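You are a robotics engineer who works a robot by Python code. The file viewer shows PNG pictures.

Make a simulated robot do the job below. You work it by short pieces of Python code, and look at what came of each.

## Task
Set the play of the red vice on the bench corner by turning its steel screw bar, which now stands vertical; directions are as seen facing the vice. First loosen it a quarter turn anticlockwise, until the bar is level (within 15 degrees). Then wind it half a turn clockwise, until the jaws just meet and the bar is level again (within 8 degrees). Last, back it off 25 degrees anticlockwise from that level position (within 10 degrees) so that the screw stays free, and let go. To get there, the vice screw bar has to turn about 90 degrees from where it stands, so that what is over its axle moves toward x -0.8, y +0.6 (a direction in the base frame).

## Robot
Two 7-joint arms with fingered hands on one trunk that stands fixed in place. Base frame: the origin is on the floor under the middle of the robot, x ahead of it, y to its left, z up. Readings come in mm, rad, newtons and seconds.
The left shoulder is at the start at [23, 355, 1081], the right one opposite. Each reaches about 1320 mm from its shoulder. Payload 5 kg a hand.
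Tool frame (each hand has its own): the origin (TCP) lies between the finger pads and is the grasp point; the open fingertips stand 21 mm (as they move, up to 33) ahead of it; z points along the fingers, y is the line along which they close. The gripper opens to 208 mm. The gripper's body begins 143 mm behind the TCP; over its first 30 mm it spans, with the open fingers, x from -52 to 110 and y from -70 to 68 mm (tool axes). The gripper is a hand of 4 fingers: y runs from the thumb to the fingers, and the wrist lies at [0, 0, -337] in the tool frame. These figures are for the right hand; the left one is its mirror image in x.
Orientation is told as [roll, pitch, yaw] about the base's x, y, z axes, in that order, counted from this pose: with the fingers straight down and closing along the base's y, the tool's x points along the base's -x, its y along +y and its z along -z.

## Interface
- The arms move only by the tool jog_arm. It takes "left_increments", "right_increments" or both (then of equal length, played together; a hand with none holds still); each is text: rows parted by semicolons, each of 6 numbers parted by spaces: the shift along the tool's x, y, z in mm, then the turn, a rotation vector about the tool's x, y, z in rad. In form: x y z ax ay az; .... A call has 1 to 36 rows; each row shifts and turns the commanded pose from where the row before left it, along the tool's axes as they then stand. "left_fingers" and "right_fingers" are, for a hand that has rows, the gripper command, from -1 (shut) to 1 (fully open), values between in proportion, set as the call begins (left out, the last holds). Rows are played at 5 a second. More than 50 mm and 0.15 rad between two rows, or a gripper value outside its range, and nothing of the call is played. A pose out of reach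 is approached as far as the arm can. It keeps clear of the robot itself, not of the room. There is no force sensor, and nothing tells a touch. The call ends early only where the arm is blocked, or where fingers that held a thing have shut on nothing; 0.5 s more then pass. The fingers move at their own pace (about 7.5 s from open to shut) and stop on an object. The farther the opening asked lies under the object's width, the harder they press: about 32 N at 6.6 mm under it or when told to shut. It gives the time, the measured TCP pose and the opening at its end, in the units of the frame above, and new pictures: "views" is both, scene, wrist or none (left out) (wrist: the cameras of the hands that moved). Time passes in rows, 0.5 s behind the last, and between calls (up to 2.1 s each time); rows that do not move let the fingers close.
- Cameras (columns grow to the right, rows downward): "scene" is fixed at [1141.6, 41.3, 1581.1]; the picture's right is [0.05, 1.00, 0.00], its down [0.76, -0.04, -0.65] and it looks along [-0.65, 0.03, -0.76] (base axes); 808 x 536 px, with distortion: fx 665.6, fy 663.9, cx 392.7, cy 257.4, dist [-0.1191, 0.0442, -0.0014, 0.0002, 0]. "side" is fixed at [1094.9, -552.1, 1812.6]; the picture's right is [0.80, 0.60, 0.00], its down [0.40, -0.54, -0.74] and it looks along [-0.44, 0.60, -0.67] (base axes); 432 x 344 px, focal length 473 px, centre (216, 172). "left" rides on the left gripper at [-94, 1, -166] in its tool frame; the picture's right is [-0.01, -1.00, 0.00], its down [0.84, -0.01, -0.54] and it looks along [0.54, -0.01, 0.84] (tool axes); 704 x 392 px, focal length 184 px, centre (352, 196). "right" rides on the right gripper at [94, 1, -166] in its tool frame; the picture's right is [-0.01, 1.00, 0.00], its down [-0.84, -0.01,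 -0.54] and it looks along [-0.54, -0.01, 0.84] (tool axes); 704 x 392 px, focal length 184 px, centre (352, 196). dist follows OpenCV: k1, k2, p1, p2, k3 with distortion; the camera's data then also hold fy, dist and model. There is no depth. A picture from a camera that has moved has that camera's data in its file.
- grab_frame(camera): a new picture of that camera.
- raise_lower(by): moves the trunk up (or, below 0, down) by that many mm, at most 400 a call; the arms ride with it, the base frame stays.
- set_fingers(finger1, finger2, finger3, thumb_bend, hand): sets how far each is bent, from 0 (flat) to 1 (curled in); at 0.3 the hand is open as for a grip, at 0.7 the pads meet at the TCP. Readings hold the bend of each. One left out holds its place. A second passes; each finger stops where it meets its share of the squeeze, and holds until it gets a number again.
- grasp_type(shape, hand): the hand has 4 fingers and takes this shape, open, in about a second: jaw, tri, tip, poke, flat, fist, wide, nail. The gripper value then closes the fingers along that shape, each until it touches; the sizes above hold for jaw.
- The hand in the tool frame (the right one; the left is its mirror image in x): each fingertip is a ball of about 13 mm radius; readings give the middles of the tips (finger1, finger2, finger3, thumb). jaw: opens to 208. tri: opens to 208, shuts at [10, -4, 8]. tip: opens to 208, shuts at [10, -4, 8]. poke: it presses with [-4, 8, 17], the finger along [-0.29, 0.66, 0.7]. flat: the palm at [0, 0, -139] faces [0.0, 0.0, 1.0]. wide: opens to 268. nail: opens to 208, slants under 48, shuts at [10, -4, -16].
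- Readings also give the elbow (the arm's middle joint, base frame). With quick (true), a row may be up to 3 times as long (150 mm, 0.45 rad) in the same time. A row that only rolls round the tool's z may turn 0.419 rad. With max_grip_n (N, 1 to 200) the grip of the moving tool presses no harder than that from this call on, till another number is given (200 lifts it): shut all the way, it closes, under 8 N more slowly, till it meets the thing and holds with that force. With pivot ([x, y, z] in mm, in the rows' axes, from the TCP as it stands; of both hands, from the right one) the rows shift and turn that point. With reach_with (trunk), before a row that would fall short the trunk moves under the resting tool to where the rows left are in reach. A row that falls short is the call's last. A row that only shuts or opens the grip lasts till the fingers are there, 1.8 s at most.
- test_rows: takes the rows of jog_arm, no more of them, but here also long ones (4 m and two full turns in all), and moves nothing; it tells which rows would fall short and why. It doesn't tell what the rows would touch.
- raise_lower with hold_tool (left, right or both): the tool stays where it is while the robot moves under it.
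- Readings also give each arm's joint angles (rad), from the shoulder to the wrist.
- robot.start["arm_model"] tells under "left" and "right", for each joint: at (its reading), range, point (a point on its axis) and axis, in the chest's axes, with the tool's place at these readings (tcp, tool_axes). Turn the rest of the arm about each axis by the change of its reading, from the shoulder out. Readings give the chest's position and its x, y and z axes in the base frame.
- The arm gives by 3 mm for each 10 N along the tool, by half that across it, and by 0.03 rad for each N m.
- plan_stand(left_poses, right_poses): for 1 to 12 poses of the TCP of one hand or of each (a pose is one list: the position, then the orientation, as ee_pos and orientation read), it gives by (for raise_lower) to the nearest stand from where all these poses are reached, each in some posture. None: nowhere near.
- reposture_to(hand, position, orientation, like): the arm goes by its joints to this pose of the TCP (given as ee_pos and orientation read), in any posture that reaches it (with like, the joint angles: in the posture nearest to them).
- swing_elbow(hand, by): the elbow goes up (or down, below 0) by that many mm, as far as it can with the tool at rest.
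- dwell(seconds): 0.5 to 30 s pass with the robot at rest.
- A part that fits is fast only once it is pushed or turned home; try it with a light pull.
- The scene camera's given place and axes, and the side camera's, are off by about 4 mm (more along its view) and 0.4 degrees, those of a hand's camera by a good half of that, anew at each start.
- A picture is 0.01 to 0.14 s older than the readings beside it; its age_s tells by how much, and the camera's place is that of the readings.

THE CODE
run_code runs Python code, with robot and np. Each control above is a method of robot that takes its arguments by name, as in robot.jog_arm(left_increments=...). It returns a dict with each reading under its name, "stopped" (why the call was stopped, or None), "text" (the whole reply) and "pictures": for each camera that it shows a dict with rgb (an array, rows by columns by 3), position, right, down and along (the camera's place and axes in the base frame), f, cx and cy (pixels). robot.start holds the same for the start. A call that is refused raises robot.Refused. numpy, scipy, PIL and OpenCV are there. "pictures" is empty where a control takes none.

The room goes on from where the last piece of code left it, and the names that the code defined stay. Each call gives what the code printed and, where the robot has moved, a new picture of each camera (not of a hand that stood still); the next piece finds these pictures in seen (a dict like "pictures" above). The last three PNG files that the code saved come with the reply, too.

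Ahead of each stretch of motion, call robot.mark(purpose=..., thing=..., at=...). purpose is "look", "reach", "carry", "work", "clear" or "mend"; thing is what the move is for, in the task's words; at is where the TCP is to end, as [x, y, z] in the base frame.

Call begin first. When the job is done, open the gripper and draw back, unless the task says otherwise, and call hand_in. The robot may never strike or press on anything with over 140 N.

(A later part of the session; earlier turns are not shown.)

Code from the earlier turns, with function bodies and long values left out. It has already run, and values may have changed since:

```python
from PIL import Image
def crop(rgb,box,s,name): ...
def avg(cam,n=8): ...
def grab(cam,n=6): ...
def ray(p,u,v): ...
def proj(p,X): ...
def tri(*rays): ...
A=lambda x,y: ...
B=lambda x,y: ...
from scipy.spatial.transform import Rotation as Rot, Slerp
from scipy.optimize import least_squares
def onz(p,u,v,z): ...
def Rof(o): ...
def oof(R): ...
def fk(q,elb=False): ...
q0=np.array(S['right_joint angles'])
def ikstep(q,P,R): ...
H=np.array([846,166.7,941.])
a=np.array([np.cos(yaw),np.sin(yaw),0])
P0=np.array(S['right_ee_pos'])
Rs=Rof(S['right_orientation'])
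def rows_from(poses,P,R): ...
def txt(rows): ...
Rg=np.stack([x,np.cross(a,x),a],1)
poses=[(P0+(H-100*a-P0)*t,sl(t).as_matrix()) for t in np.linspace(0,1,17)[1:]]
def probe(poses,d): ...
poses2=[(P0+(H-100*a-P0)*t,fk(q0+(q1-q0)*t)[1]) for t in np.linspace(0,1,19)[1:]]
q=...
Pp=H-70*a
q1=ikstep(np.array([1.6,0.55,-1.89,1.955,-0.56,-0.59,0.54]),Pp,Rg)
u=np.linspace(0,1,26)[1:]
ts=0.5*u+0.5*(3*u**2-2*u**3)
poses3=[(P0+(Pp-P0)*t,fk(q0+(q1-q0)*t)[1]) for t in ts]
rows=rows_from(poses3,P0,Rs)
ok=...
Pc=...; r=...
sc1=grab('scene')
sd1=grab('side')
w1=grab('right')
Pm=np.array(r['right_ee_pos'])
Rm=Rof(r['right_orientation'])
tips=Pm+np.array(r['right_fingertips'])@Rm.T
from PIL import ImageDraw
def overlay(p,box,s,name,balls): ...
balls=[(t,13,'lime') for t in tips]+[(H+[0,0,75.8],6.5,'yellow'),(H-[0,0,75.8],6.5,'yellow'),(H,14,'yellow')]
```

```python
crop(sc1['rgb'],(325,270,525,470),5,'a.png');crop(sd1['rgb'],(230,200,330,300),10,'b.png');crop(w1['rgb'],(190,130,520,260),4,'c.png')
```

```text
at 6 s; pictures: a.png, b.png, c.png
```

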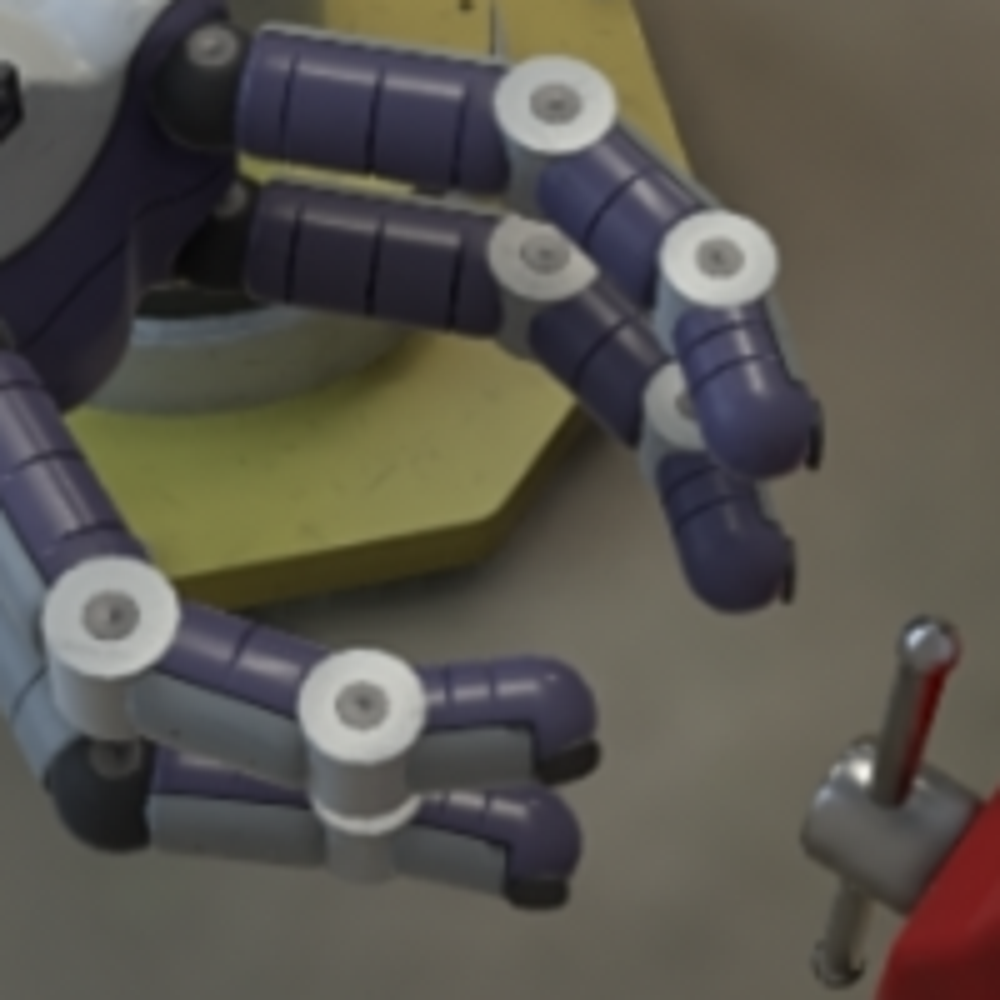

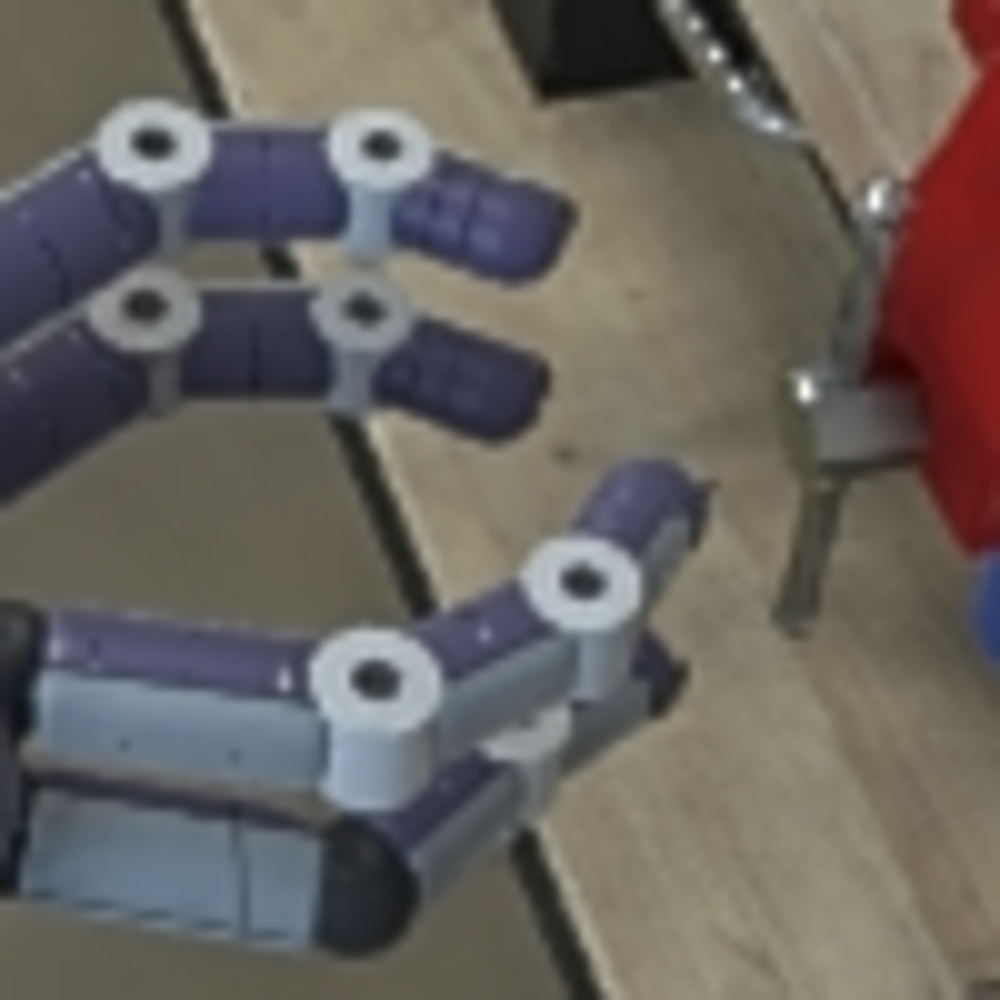

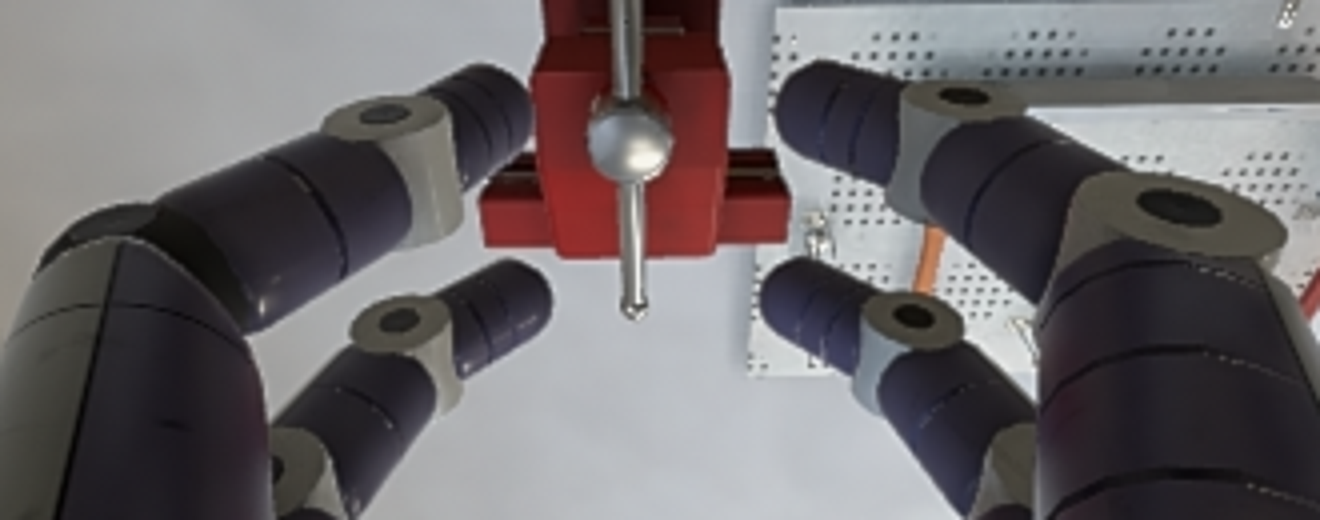

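```python
def px(x,y,x0,y0,s): return np.array([x0+x/s-.5,y0+y/s-.5])
a5=lambda x,y:px(x,y,325,270,5);b10=lambda x,y:px(x,y,230,200,10);c4=lambda x,y:px(x,y,190,130,4);c7=lambda x,y:px(x,y,285,85,7)
ft=np.array(r['right_fingertips'])  # 0: low +y, 1: up +y, 2: up -y, 3: low -y
obs=[('s',('d',1,-1),a5(719,258)),('s',('d',2,-1),a5(362,705)),('s',('m',1,-1),a5(555,104)),('s',('m',2,-1),a5(111,615)),('s',('m',0,-1),a5(544,254)),
('s',('t',1),a5(757,424)),('s',('t',0),a5(736,560)),('s',('t',2),a5(541,712)),('s',('t',3),a5(527,839)),
('d',('d',1,-1),b10(381,146)),('d',('d',0,-1),b10(364,310)),('d',('d',2,-1),b10(582,581)),('d',('m',1,-1),b10(154,144)),('d',('m',0,-1),b10(145,308)),('d',('m',2,-1),b10(376,679)),
('d',('t',1),b10(520,234)),('d',('t',0),b10(500,394)),
('w',('d',0,1),c4(965,96)),('w',('d',1,1),c4(913,317)),('w',('d',2,1),c4(400,320)),('w',('m',0,1),c4(1179,207)),
('w',('t',0),c7(772,500)),('w',('t',1),c7(730,832)),('w',('t',2),c7(235,835)),('w',('t',3),c7(189,507)),
('s',('b',1),a5(929,646)),('s',('b',-1),a5(838,963)),('d',('b',1),b10(882,200)),('d',('b',-1),b10(794,616)),('w',('b',1),c7(444,851)),('w',('b',-1),c7(426,128)),
('s',('h',),px(398,522,470,385,12))]
J={'j0':((602,88),(362,146)),'j1':((320,556),(572,495)),'j2':((642,112),(397,141)),'j3':((363,587),(612,487))}
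def adj(p,v):
    q=dict(p);Rr=Rot.from_rotvec(v[3:]).as_matrix();q['position']=p['position']+v[:3]
    for k in('right','down','along'):q[k]=Rr@p[k]
    return q
def model(v):
    cams={'s':adj(sc1,v[0:6]),'d':adj(sd1,v[6:12]),'w':adj(w1,v[12:18])}
    Hh=v[18:21];L=v[21];dd=v[22:25];mm=v[25:28];tt=v[28:30];tilt=v[30]
    up=np.array([0,0,1.])*np.cos(tilt)+np.sin(tilt)*Rg[:,1]
    def pt(k):
        if k[0]=='b':return Hh+up*L*k[1]
        if k[0]=='h':return Hh+up*13.5
        f=ft[k[1]].copy();s=np.sign(f[1])
        if k[0]=='t':f+=[0,s*tt[0],tt[1]]
        else:
            w=dd if k[0]=='d' else mm
            f=np.array([29*np.sign(f[0])+k[2]*w[0],s*w[1],w[2]])
        return Pm+Rm@f
    return cams,pt
def res(v):
    cams,pt=model(v);e=[]
    for c,k,uv in obs:e+=list((proj(cams[c],pt(k))[0]-uv)/(0.8 if k[0] in 'th' else 0.4))
    for i,(k,(p_,q_)) in enumerate(J.items()):
        X=v[31+3*i:34+3*i];e+=list(proj(cams['s'],X)[0]-A(*p_))+list(proj(cams['d'],X)[0]-B(*q_))
    sg=np.r_[[4]*3,[.007]*3];e+=list(v[:6]/sg)+list(v[6:12]/sg)+list(v[12:18]/(sg*.55))+[(v[28]+1.5)/1.5,v[29]/1.]
    return np.array(e)
v0=np.r_[np.zeros(18),H,75,14,60,-25,15,70,-70,0,0,0,[840,262,1025,945,176,1020,847,270,1025,953,183,1021]]
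o=least_squares(res,v0,x_scale='jac');v=o.x;sdv=np.sqrt(np.diag(np.linalg.inv(o.jac.T@o.jac)))
print(v[:18].reshape(3,6),v[18:31],sdv[18:31],v[31:].reshape(4,3),sep='\n');print(o.fun[:2*len(obs)].reshape(-1,2).T)
print('hub in tool',Rm.T@(v[18:21]-Pm))
cams,_=model(v)
Jp=v[31:].reshape(4,3)
for i in(0,2):d=Jp[i+1]-Jp[i];print(np.degrees(np.arctan2(d[1],d[0])))
for p,pts,z in [(cams['s'],[A(602,88),A(320,556)],1028),(cams['s'],[(807,38),(614.5,381)],890),(cams['d'],[(362.5,309),(236,82)],860)]:
    a_,b_=[onz(p,*q,z) for q in pts]; d=b_-a_; print(np.degrees(np.arctan2(d[1],d[0])))
H2=v[18:21].copy()
# front face lower corner (near side)
X,e=tri(ray(cams['s'],*A(153,462)),ray(cams['d'],*B(297,640)),ray(cams['w'],*c7(272,441)));print('face corner',Rg.T@(X-H2),e)
```

```text
[[ 2.677 -0.549 -3.425 -0.004 -0.006 -0.003]
 [-0.199  1.239 -2.38   0.003 -0.004 -0.001]
 [-0.715 -2.48  -1.619 -0.003 -0.002 -0.003]]
[854.525 163.67  946.6    74.779  11.929  65.812 -17.303  12.74   79.577 -69.311  -1.178   0.363  -0.002]
[0.725 0.804 0.564 0.454 0.421 0.288 0.96  0.5   0.356 0.97  0.338 0.896 0.004]
[[ 847.054  259.185 1028.684]
 [ 952.65   172.693 1025.011]
 [ 854.409  266.873 1029.277]
 [ 960.533  180.133 1026.791]]
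[[ 0.013 -0.202 -0.054 -0.176  0.232  0.532 -0.313 -0.189  0.15   0.27   0.213 -0.471  0.455  0.29  -0.409 -0.691 -0.307 -0.285  1.106 -0.062 -0.004 -1.263
   1.128  0.052  0.394  0.428  0.03   0.677 -0.084 -0.353 -0.726 -0.599]
 [ 0.609 -0.169  0.334  0.062 -0.577 -0.594  0.979  0.966 -0.145  0.875  0.096 -0.023  0.498 -0.243 -0.352 -0.106  0.234  0.017 -0.607  0.1    0.07   0.772
   0.84   0.058  0.217 -0.271 -0.356  0.604 -0.872 -0.26  -0.417 -0.834]]
hub in tool [-3.051 -9.161 72.568]
-39.32022394071459
-39.260654076314296
-39.24250753697143
-39.44119469444787
141.28707005909177
face corner [ 14.585 -34.078  20.375] [np.float64(1.0), np.float64(0.9), np.float64(0.5)]
at 6 s; pictures: none, as the robot has not moved
```

```python
G=H2-8.0*a
D=Rg.T@(G-Pm)+np.array([-0.7,0,0]);print(D)
n=8;u=np.linspace(0,1,n+1);sz=3*u**2-2*u**3;ul=np.clip(u/0.6,0,1);sx=3*ul**2-2*ul**3
rows=[np.r_[D[0]*(sx[i+1]-sx[i]),D[1]*(sx[i+1]-sx[i]),D[2]*(sz[i+1]-sz[i]),0,0,0] for i in range(n)]
t_=robot.test_rows(right_increments=txt(rows+[np.r_[0,0,0,0,0,-0.2]]*8+[np.r_[0,0,0,0,0,0.2]]*17))['text'];print(t_)
if t_.startswith('every row'):
    robot.mark(purpose='reach',thing='vice screw bar',at=[round(float(v),1) for v in G])
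    r=robot.jog_arm(right_increments=txt(rows),right_fingers=-0.72,views='both');print(r['text'])
    Pc=Pc+Rg@D
    def state(r):
        P=np.array(r['right_ee_pos']);R=Rof(r['right_orientation']);print('hub in tool',R.T@(H2-P),'rot deg',np.degrees(Rot.from_matrix(Rg.T@R).as_rotvec()));return P,R
    state(r)
    crop(grab('scene')['rgb'],(440,360,600,500),6,'a.png');crop(grab('side')['rgb'],(270,195,360,285),10,'b.png');crop(grab('right')['rgb'],(285,85,425,250),6,'c.png')
```

```text
[-4.1   -8.975 64.576]
every row is in reach
right fingertips at the last pose, as now bent (base frame): [[842.0, 176.0, 995.0], [885.0, 140.0, 982.0], [870.0, 153.0, 898.0], [827.0, 189.0, 911.0]]
time: 7.9
left_ee_pos: [474.3, 317.8, 1104.1]
left_orientation: [-0.001, -0.003, 0.124]
left_width: 207.7
left_shape: jaw
left_bend: [0.3, 0.3, 0.3, 0.3]
left_fingertips: [[-28.6, 116.9, 8.0], [29.2, 117.3, 8.0], [29.2, -116.7, 8.1], [-29.2, -116.9, 8.1]]
left_joint angles: [-0.248, 2.447, 0.757, 2.035, -0.682, 1.452, -0.578]
left_elbow: [152.0, 661.7, 1469.8]
right_ee_pos: [850.4, 157.2, 946.2]
right_orientation: [2.923, -1.563, -2.033]
right_width: 29.7
right_shape: jaw
right_bend: [0.65, 0.65, 0.65, 0.64]
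right_fingertips: [[29.0, 27.4, 8.1], [-28.9, 27.1, 7.4], [-28.9, -26.7, 6.8], [29.0, -27.3, 8.4]]
right_joint angles: [0.826, 0.276, -0.878, 1.77, -2.649, 0.483, 1.901]
right_elbow: [398.6, -468.2, 757.8]
right joints allow a turn about the tool's z of: [1.92, -5.236]
trunk travel left (down, up): [-459.0, 162.0]
chest position: [2.9, -0.7, 1081.2]
chest axes: [[0.9999, 0.0, -0.0106], [0.0, 1.0, 0.0], [0.0106, 0.0, 0.9999]]
hub in tool [-0.34   0.868  7.627] rot deg [-0.193 -0.436  0.098]
at 8 s; pictures: scene, right, side, a.png, b.png, c.png
```

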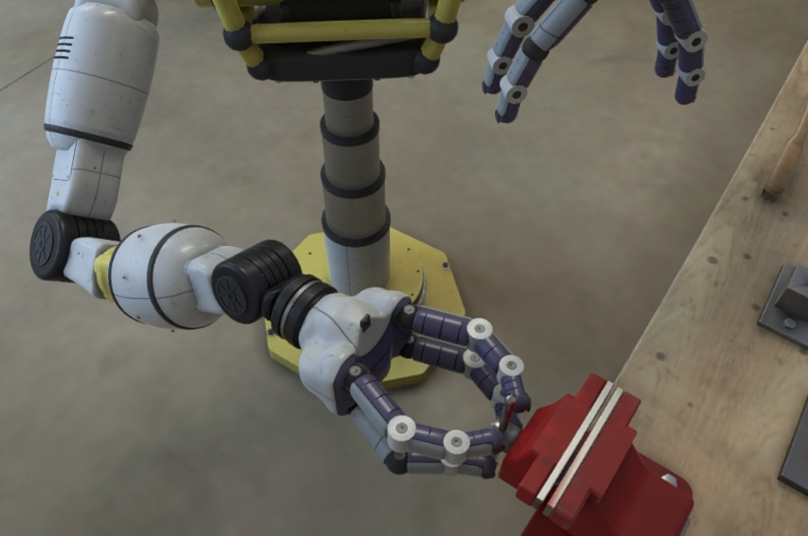

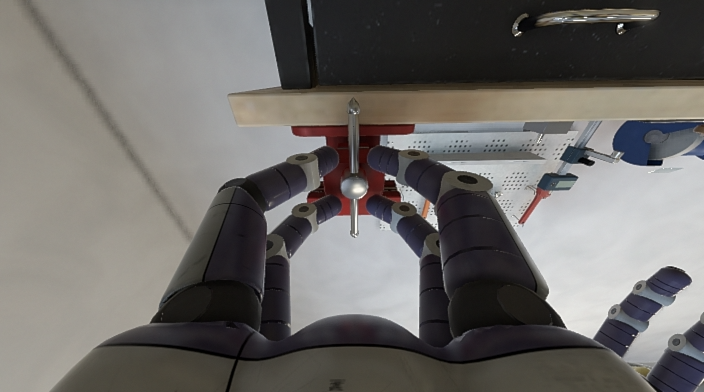

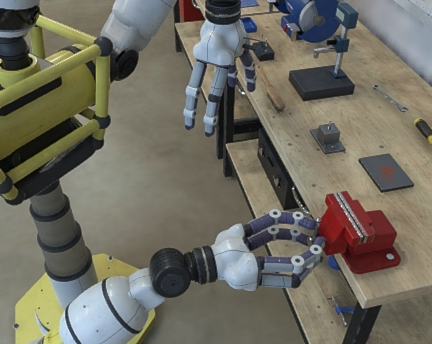

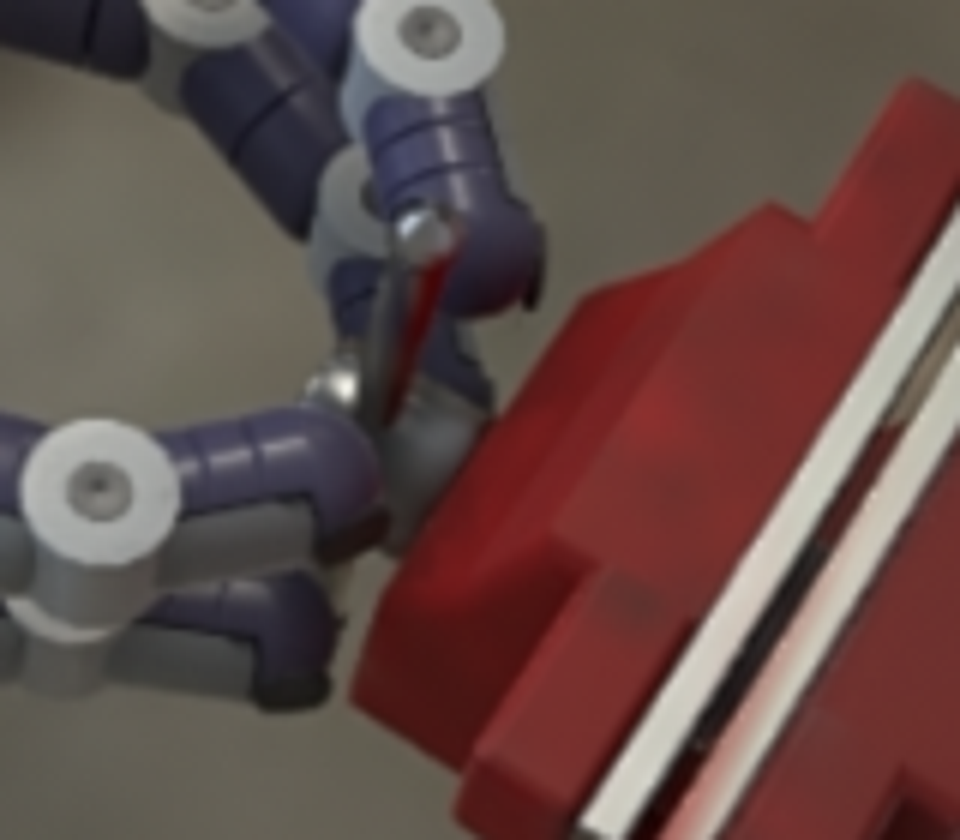

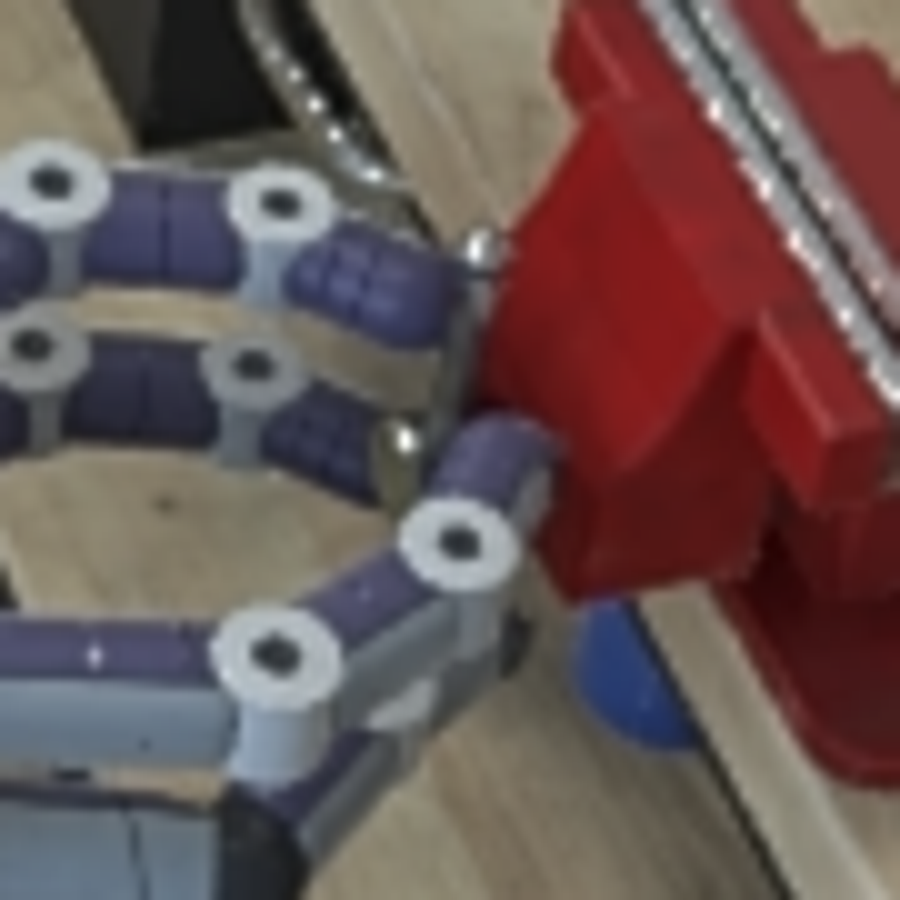

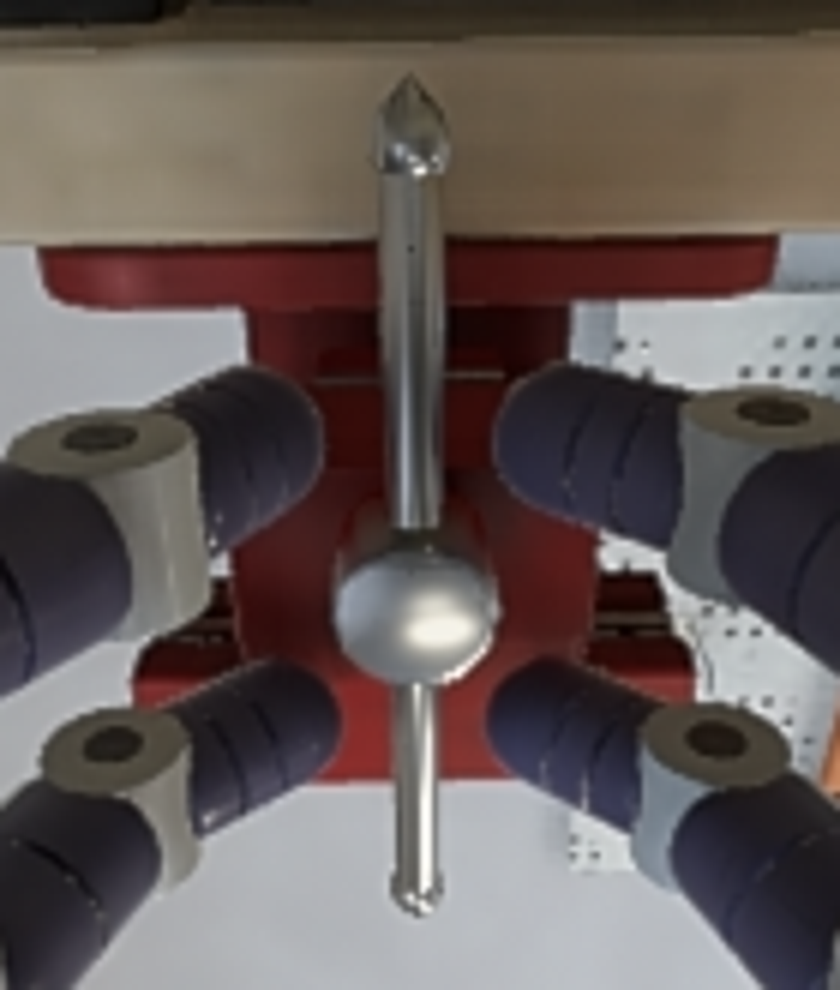

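```python
r=robot.jog_arm(right_increments='0 0.6 0 0 0 0; 0 0 0 0 0 0; 0 0 0 0 0 0; 0 0 0 0 0 0; 0 0 0 0 0 0',right_fingers=-1,views='both')
def show(r):
    for k in r:
        if k.startswith('right') or k in('stopped','time'):print(k,r[k])
    P,R=state(r)
    global sN,dN,wN
    sN,dN,wN=grab('scene'),grab('side'),grab('right')
    crop(sN['rgb'],(420,350,660,530),5,'a.png');crop(dN['rgb'],(270,195,360,285),10,'b.png');crop(wN['rgb'],(270,85,440,260),6,'c.png')
    return P,R
Pg,Rg_m=show(r);wG=wN
```

```text
stopped None
time 10.3
right_ee_pos [850.2, 157.0, 946.2]
right_orientation [-3.016, -1.568, -2.379]
right_width 6.8
right_shape jaw
right_bend [0.7, 0.7, 0.7, 0.69]
right_fingertips [[29.3, 15.3, 7.2], [-28.8, 15.3, 7.2], [-29.0, -14.3, 7.0], [28.3, -14.1, 8.1]]
right_joint angles [0.826, 0.274, -0.878, 1.772, -2.651, 0.485, 1.901]
right_elbow [399.6, -466.0, 752.9]
right joints allow a turn about the tool's z of [1.92, -5.236]
hub in tool [-0.378  0.852  7.905] rot deg [-0.089 -0.159 -0.02 ]
at 10 s; pictures: scene, right, side, a.png, b.png, c.png
```

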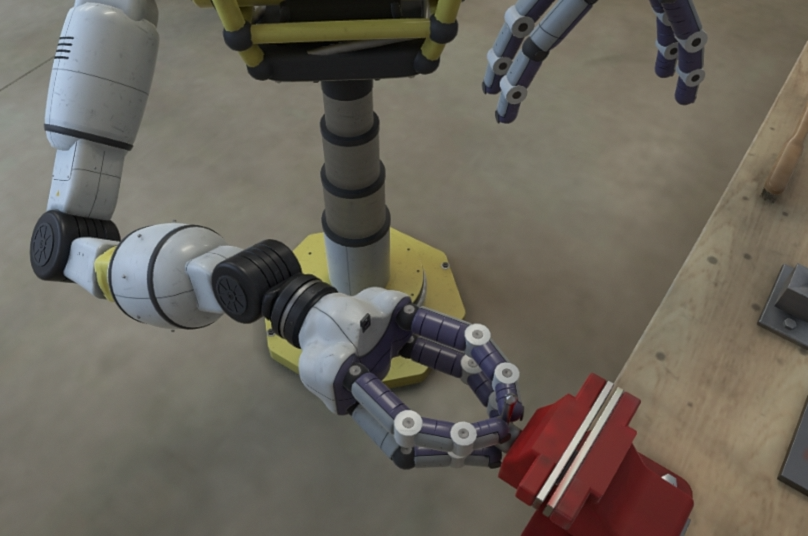

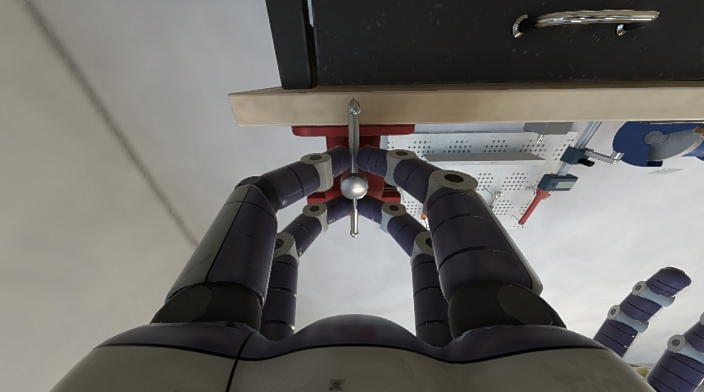

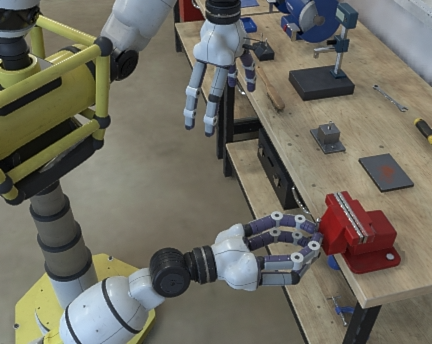

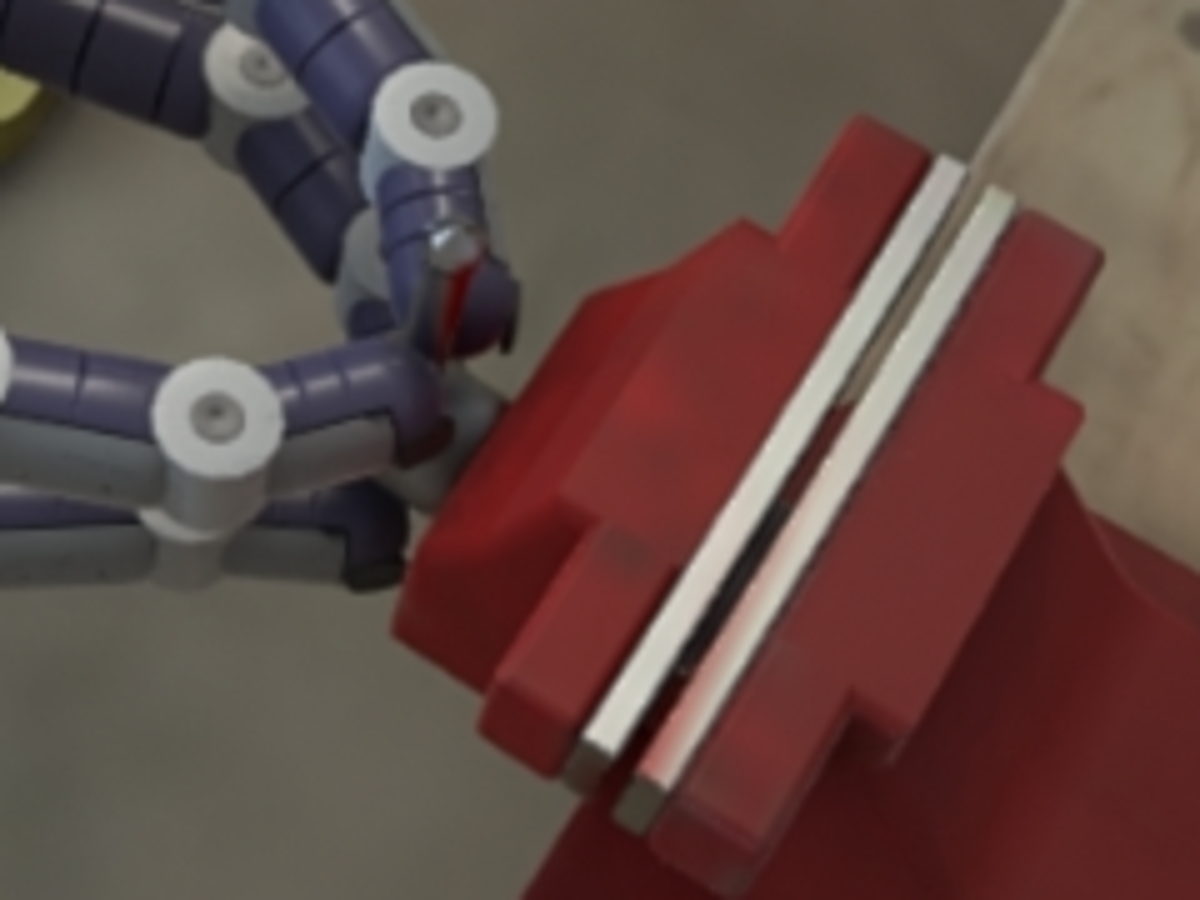

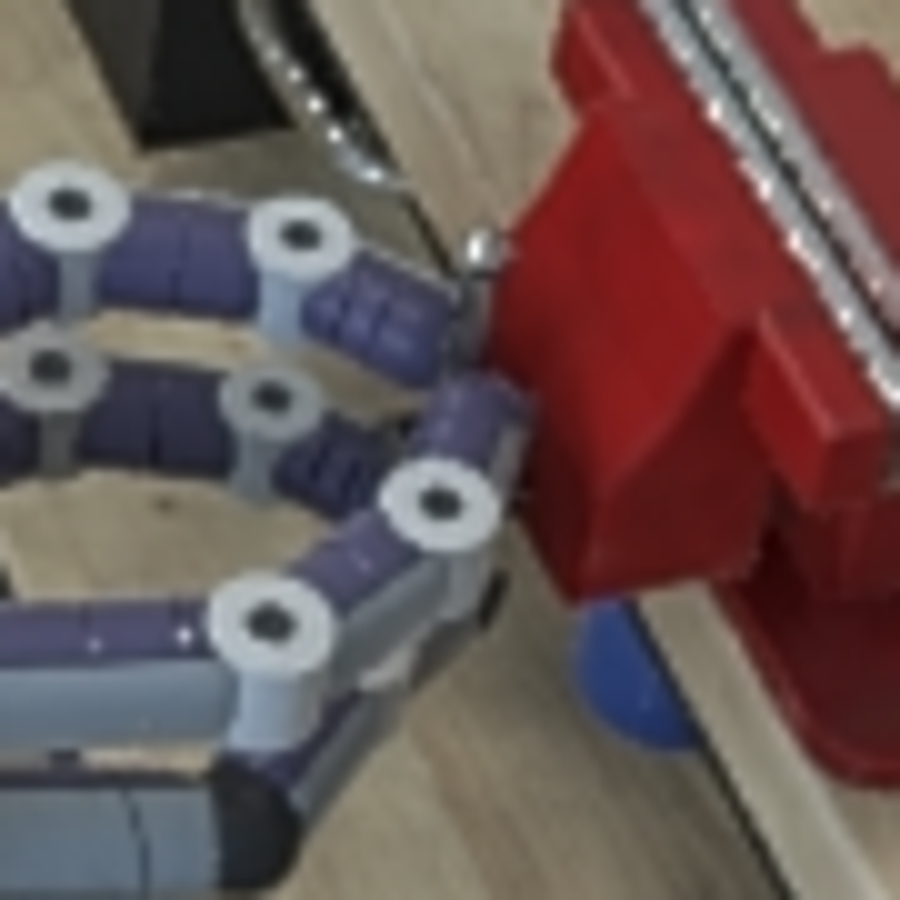

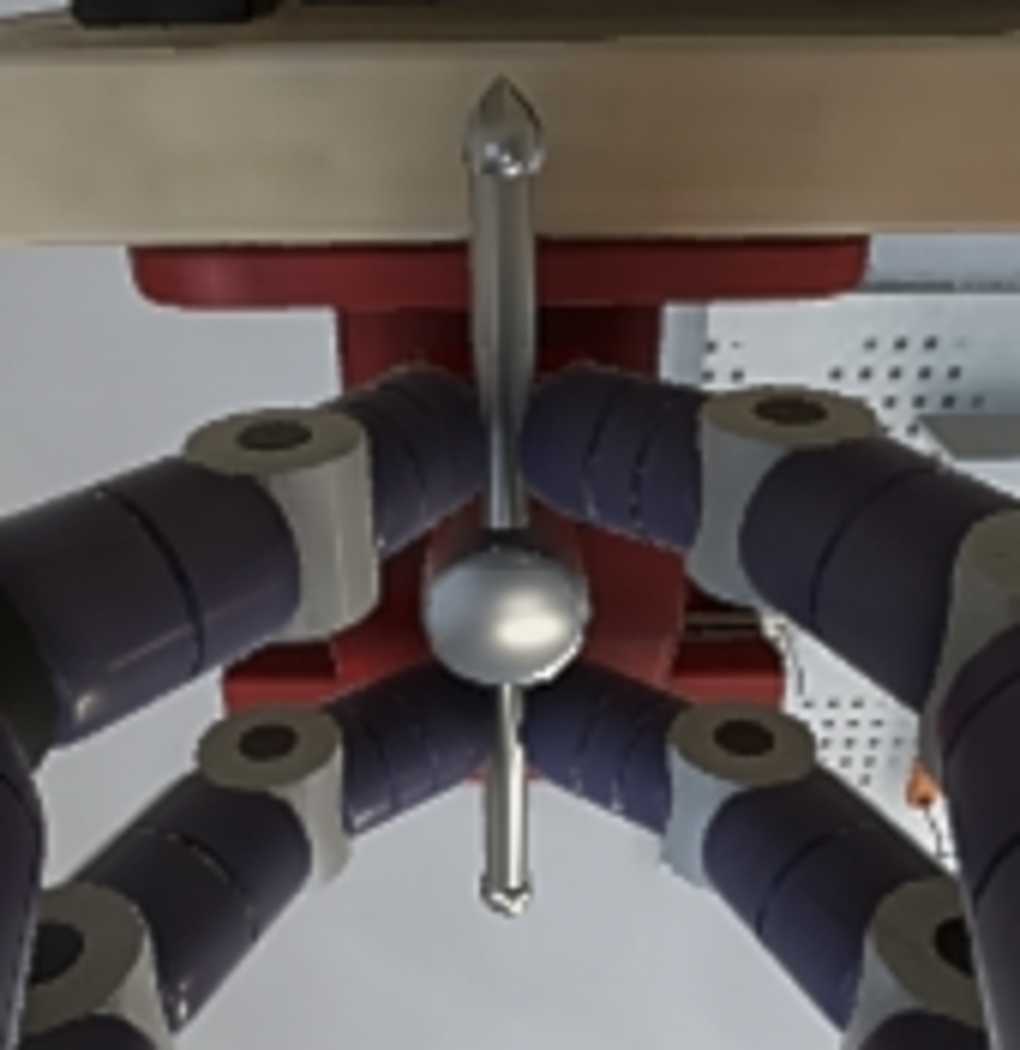

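```python
robot.mark(purpose='work',thing='vice screw bar: loosen a quarter turn anticlockwise',at=[round(float(v),1) for v in G])
def turn(deg,dz,n):
    u=np.linspace(0,1,n+1);s=np.diff(0.5*u+0.5*(3*u**2-2*u**3))
    return [np.r_[0,0,dz*k,0,0,np.radians(deg)*k] for k in s]
r=robot.jog_arm(right_increments=txt(turn(-45,0,8)),views='both');cmd=-45
P,R=show(r)
```

```text
stopped None
time 12.2
right_ee_pos [849.7, 156.0, 946.1]
right_orientation [-1.575, -0.791, 2.462]
right_width 6.8
right_shape jaw
right_bend [0.7, 0.7, 0.7, 0.69]
right_fingertips [[29.3, 15.3, 7.2], [-29.2, 14.3, 7.1], [-29.0, -14.3, 7.0], [30.0, -12.8, 8.3]]
right_joint angles [0.838, 0.284, -0.894, 1.775, -2.665, 0.483, 1.15]
right_elbow [403.5, -471.9, 759.4]
right joints allow a turn about the tool's z of [2.094, -4.538]
hub in tool [-1.106  0.445  8.996] rot deg [ -0.02   -0.196 -44.679]
at 12 s; pictures: scene, right, side, a.png, b.png, c.png
```

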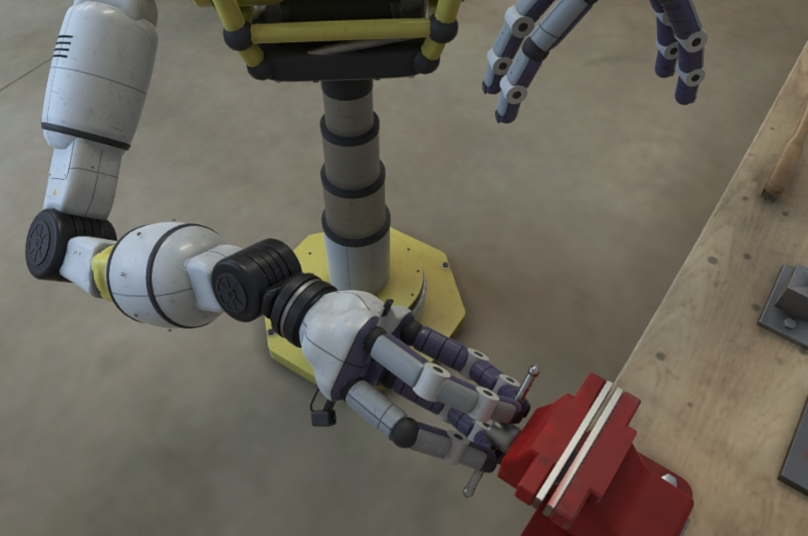

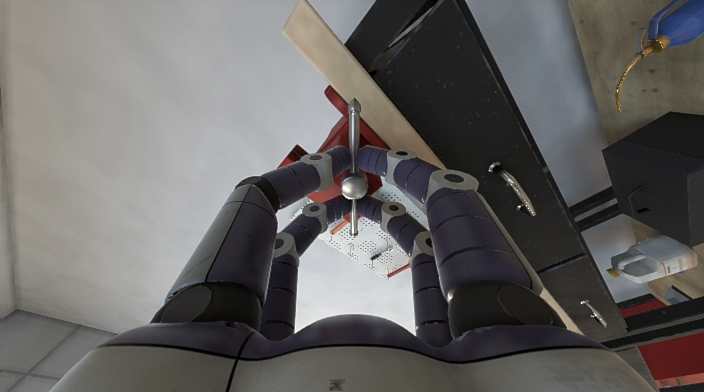

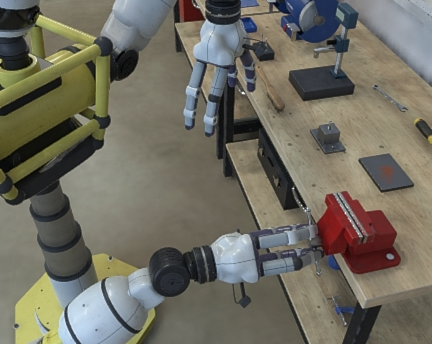

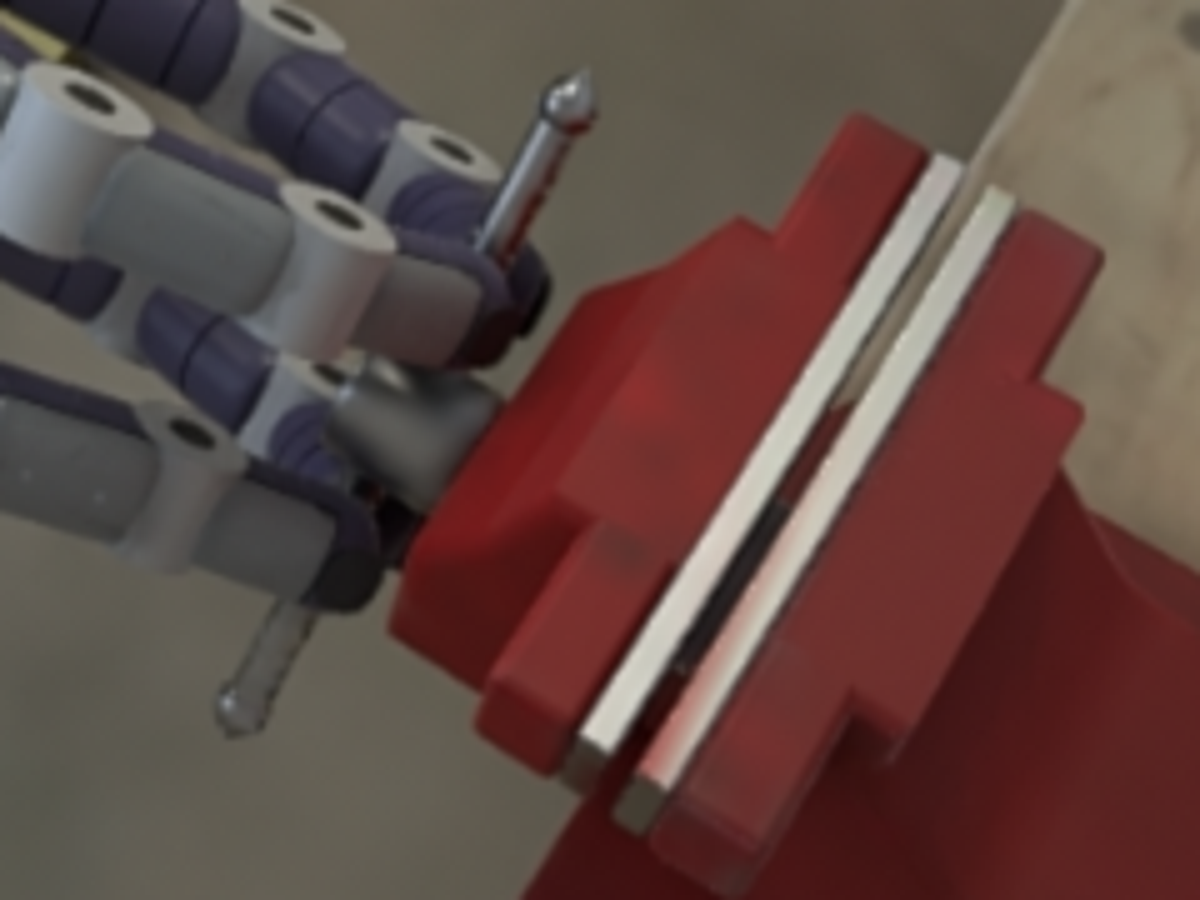

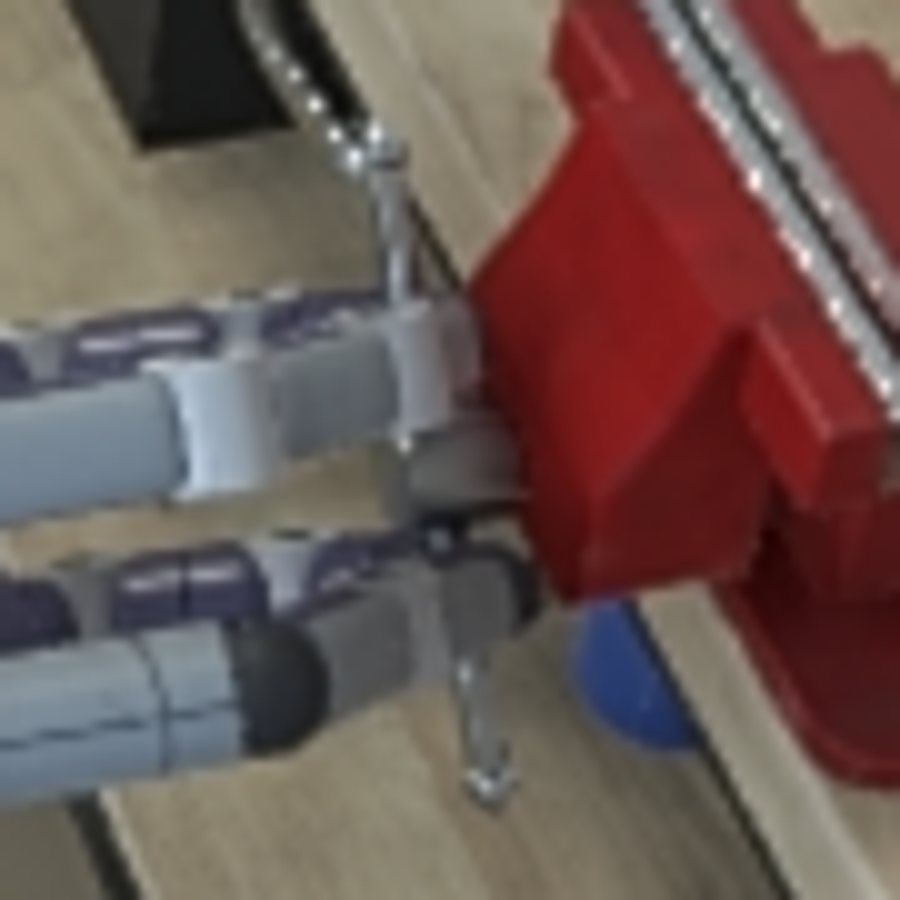

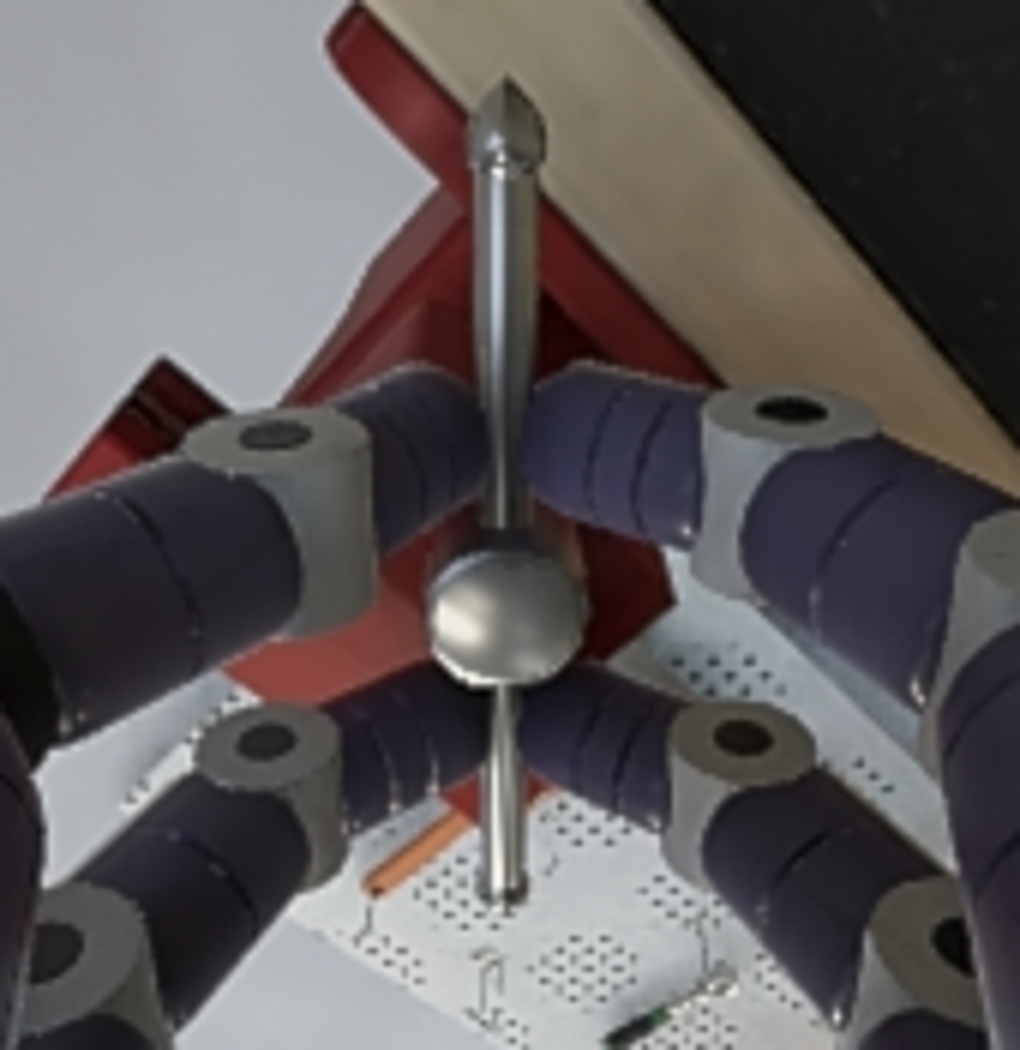

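```python
r=robot.jog_arm(right_increments=txt(turn(-46,-1.4,7)),views='both');cmd=-91
P,R=show(r)
def barpts(deg,dz=0):
    t=np.radians(deg);up=np.array([0,0,1.])*np.cos(t)-np.sin(t)*Rg[:,1];return np.array([H2+dz*a+74.8*up,H2+dz*a-74.8*up])
def barfit(o_,g):
    f=lambda v:np.concatenate([(proj(cams[c],barpts(*v))[i]-uv) for c,i,uv in o_]);o=least_squares(f,[g,0]);return o.x,o.fun
s5=lambda x,y:px(x,y,420,350,5);d10=lambda x,y:px(x,y,270,195,10)
print('halfway',barfit([('s',0,s5(569,102)),('s',1,s5(241,709)),('d',0,d10(380,152)),('d',1,d10(490,782))],-45))
```

```text
stopped None
time 13.9
right_ee_pos [848.0, 156.5, 945.9]
right_orientation [-1.572, 0.014, 2.458]
right_width 6.8
right_shape jaw
right_bend [0.7, 0.7, 0.7, 0.69]
right_fingertips [[29.3, 15.3, 7.2], [-29.2, 14.3, 7.1], [-29.0, -14.3, 7.0], [29.2, -12.9, 7.7]]
right_joint angles [0.831, 0.281, -0.885, 1.777, -2.66, 0.49, 0.333]
right_elbow [402.1, -471.5, 757.8]
right joints allow a turn about the tool's z of [2.094, -3.665]
hub in tool [ 0.54  -0.681  9.681] rot deg [  0.028  -0.081 -90.802]
halfway (array([-44.375,  -0.943]), array([-0.201,  0.324,  0.001,  0.272, -0.194,  0.142, -0.108,  0.058]))
at 14 s; pictures: scene, right, side, a.png, b.png, c.png
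```

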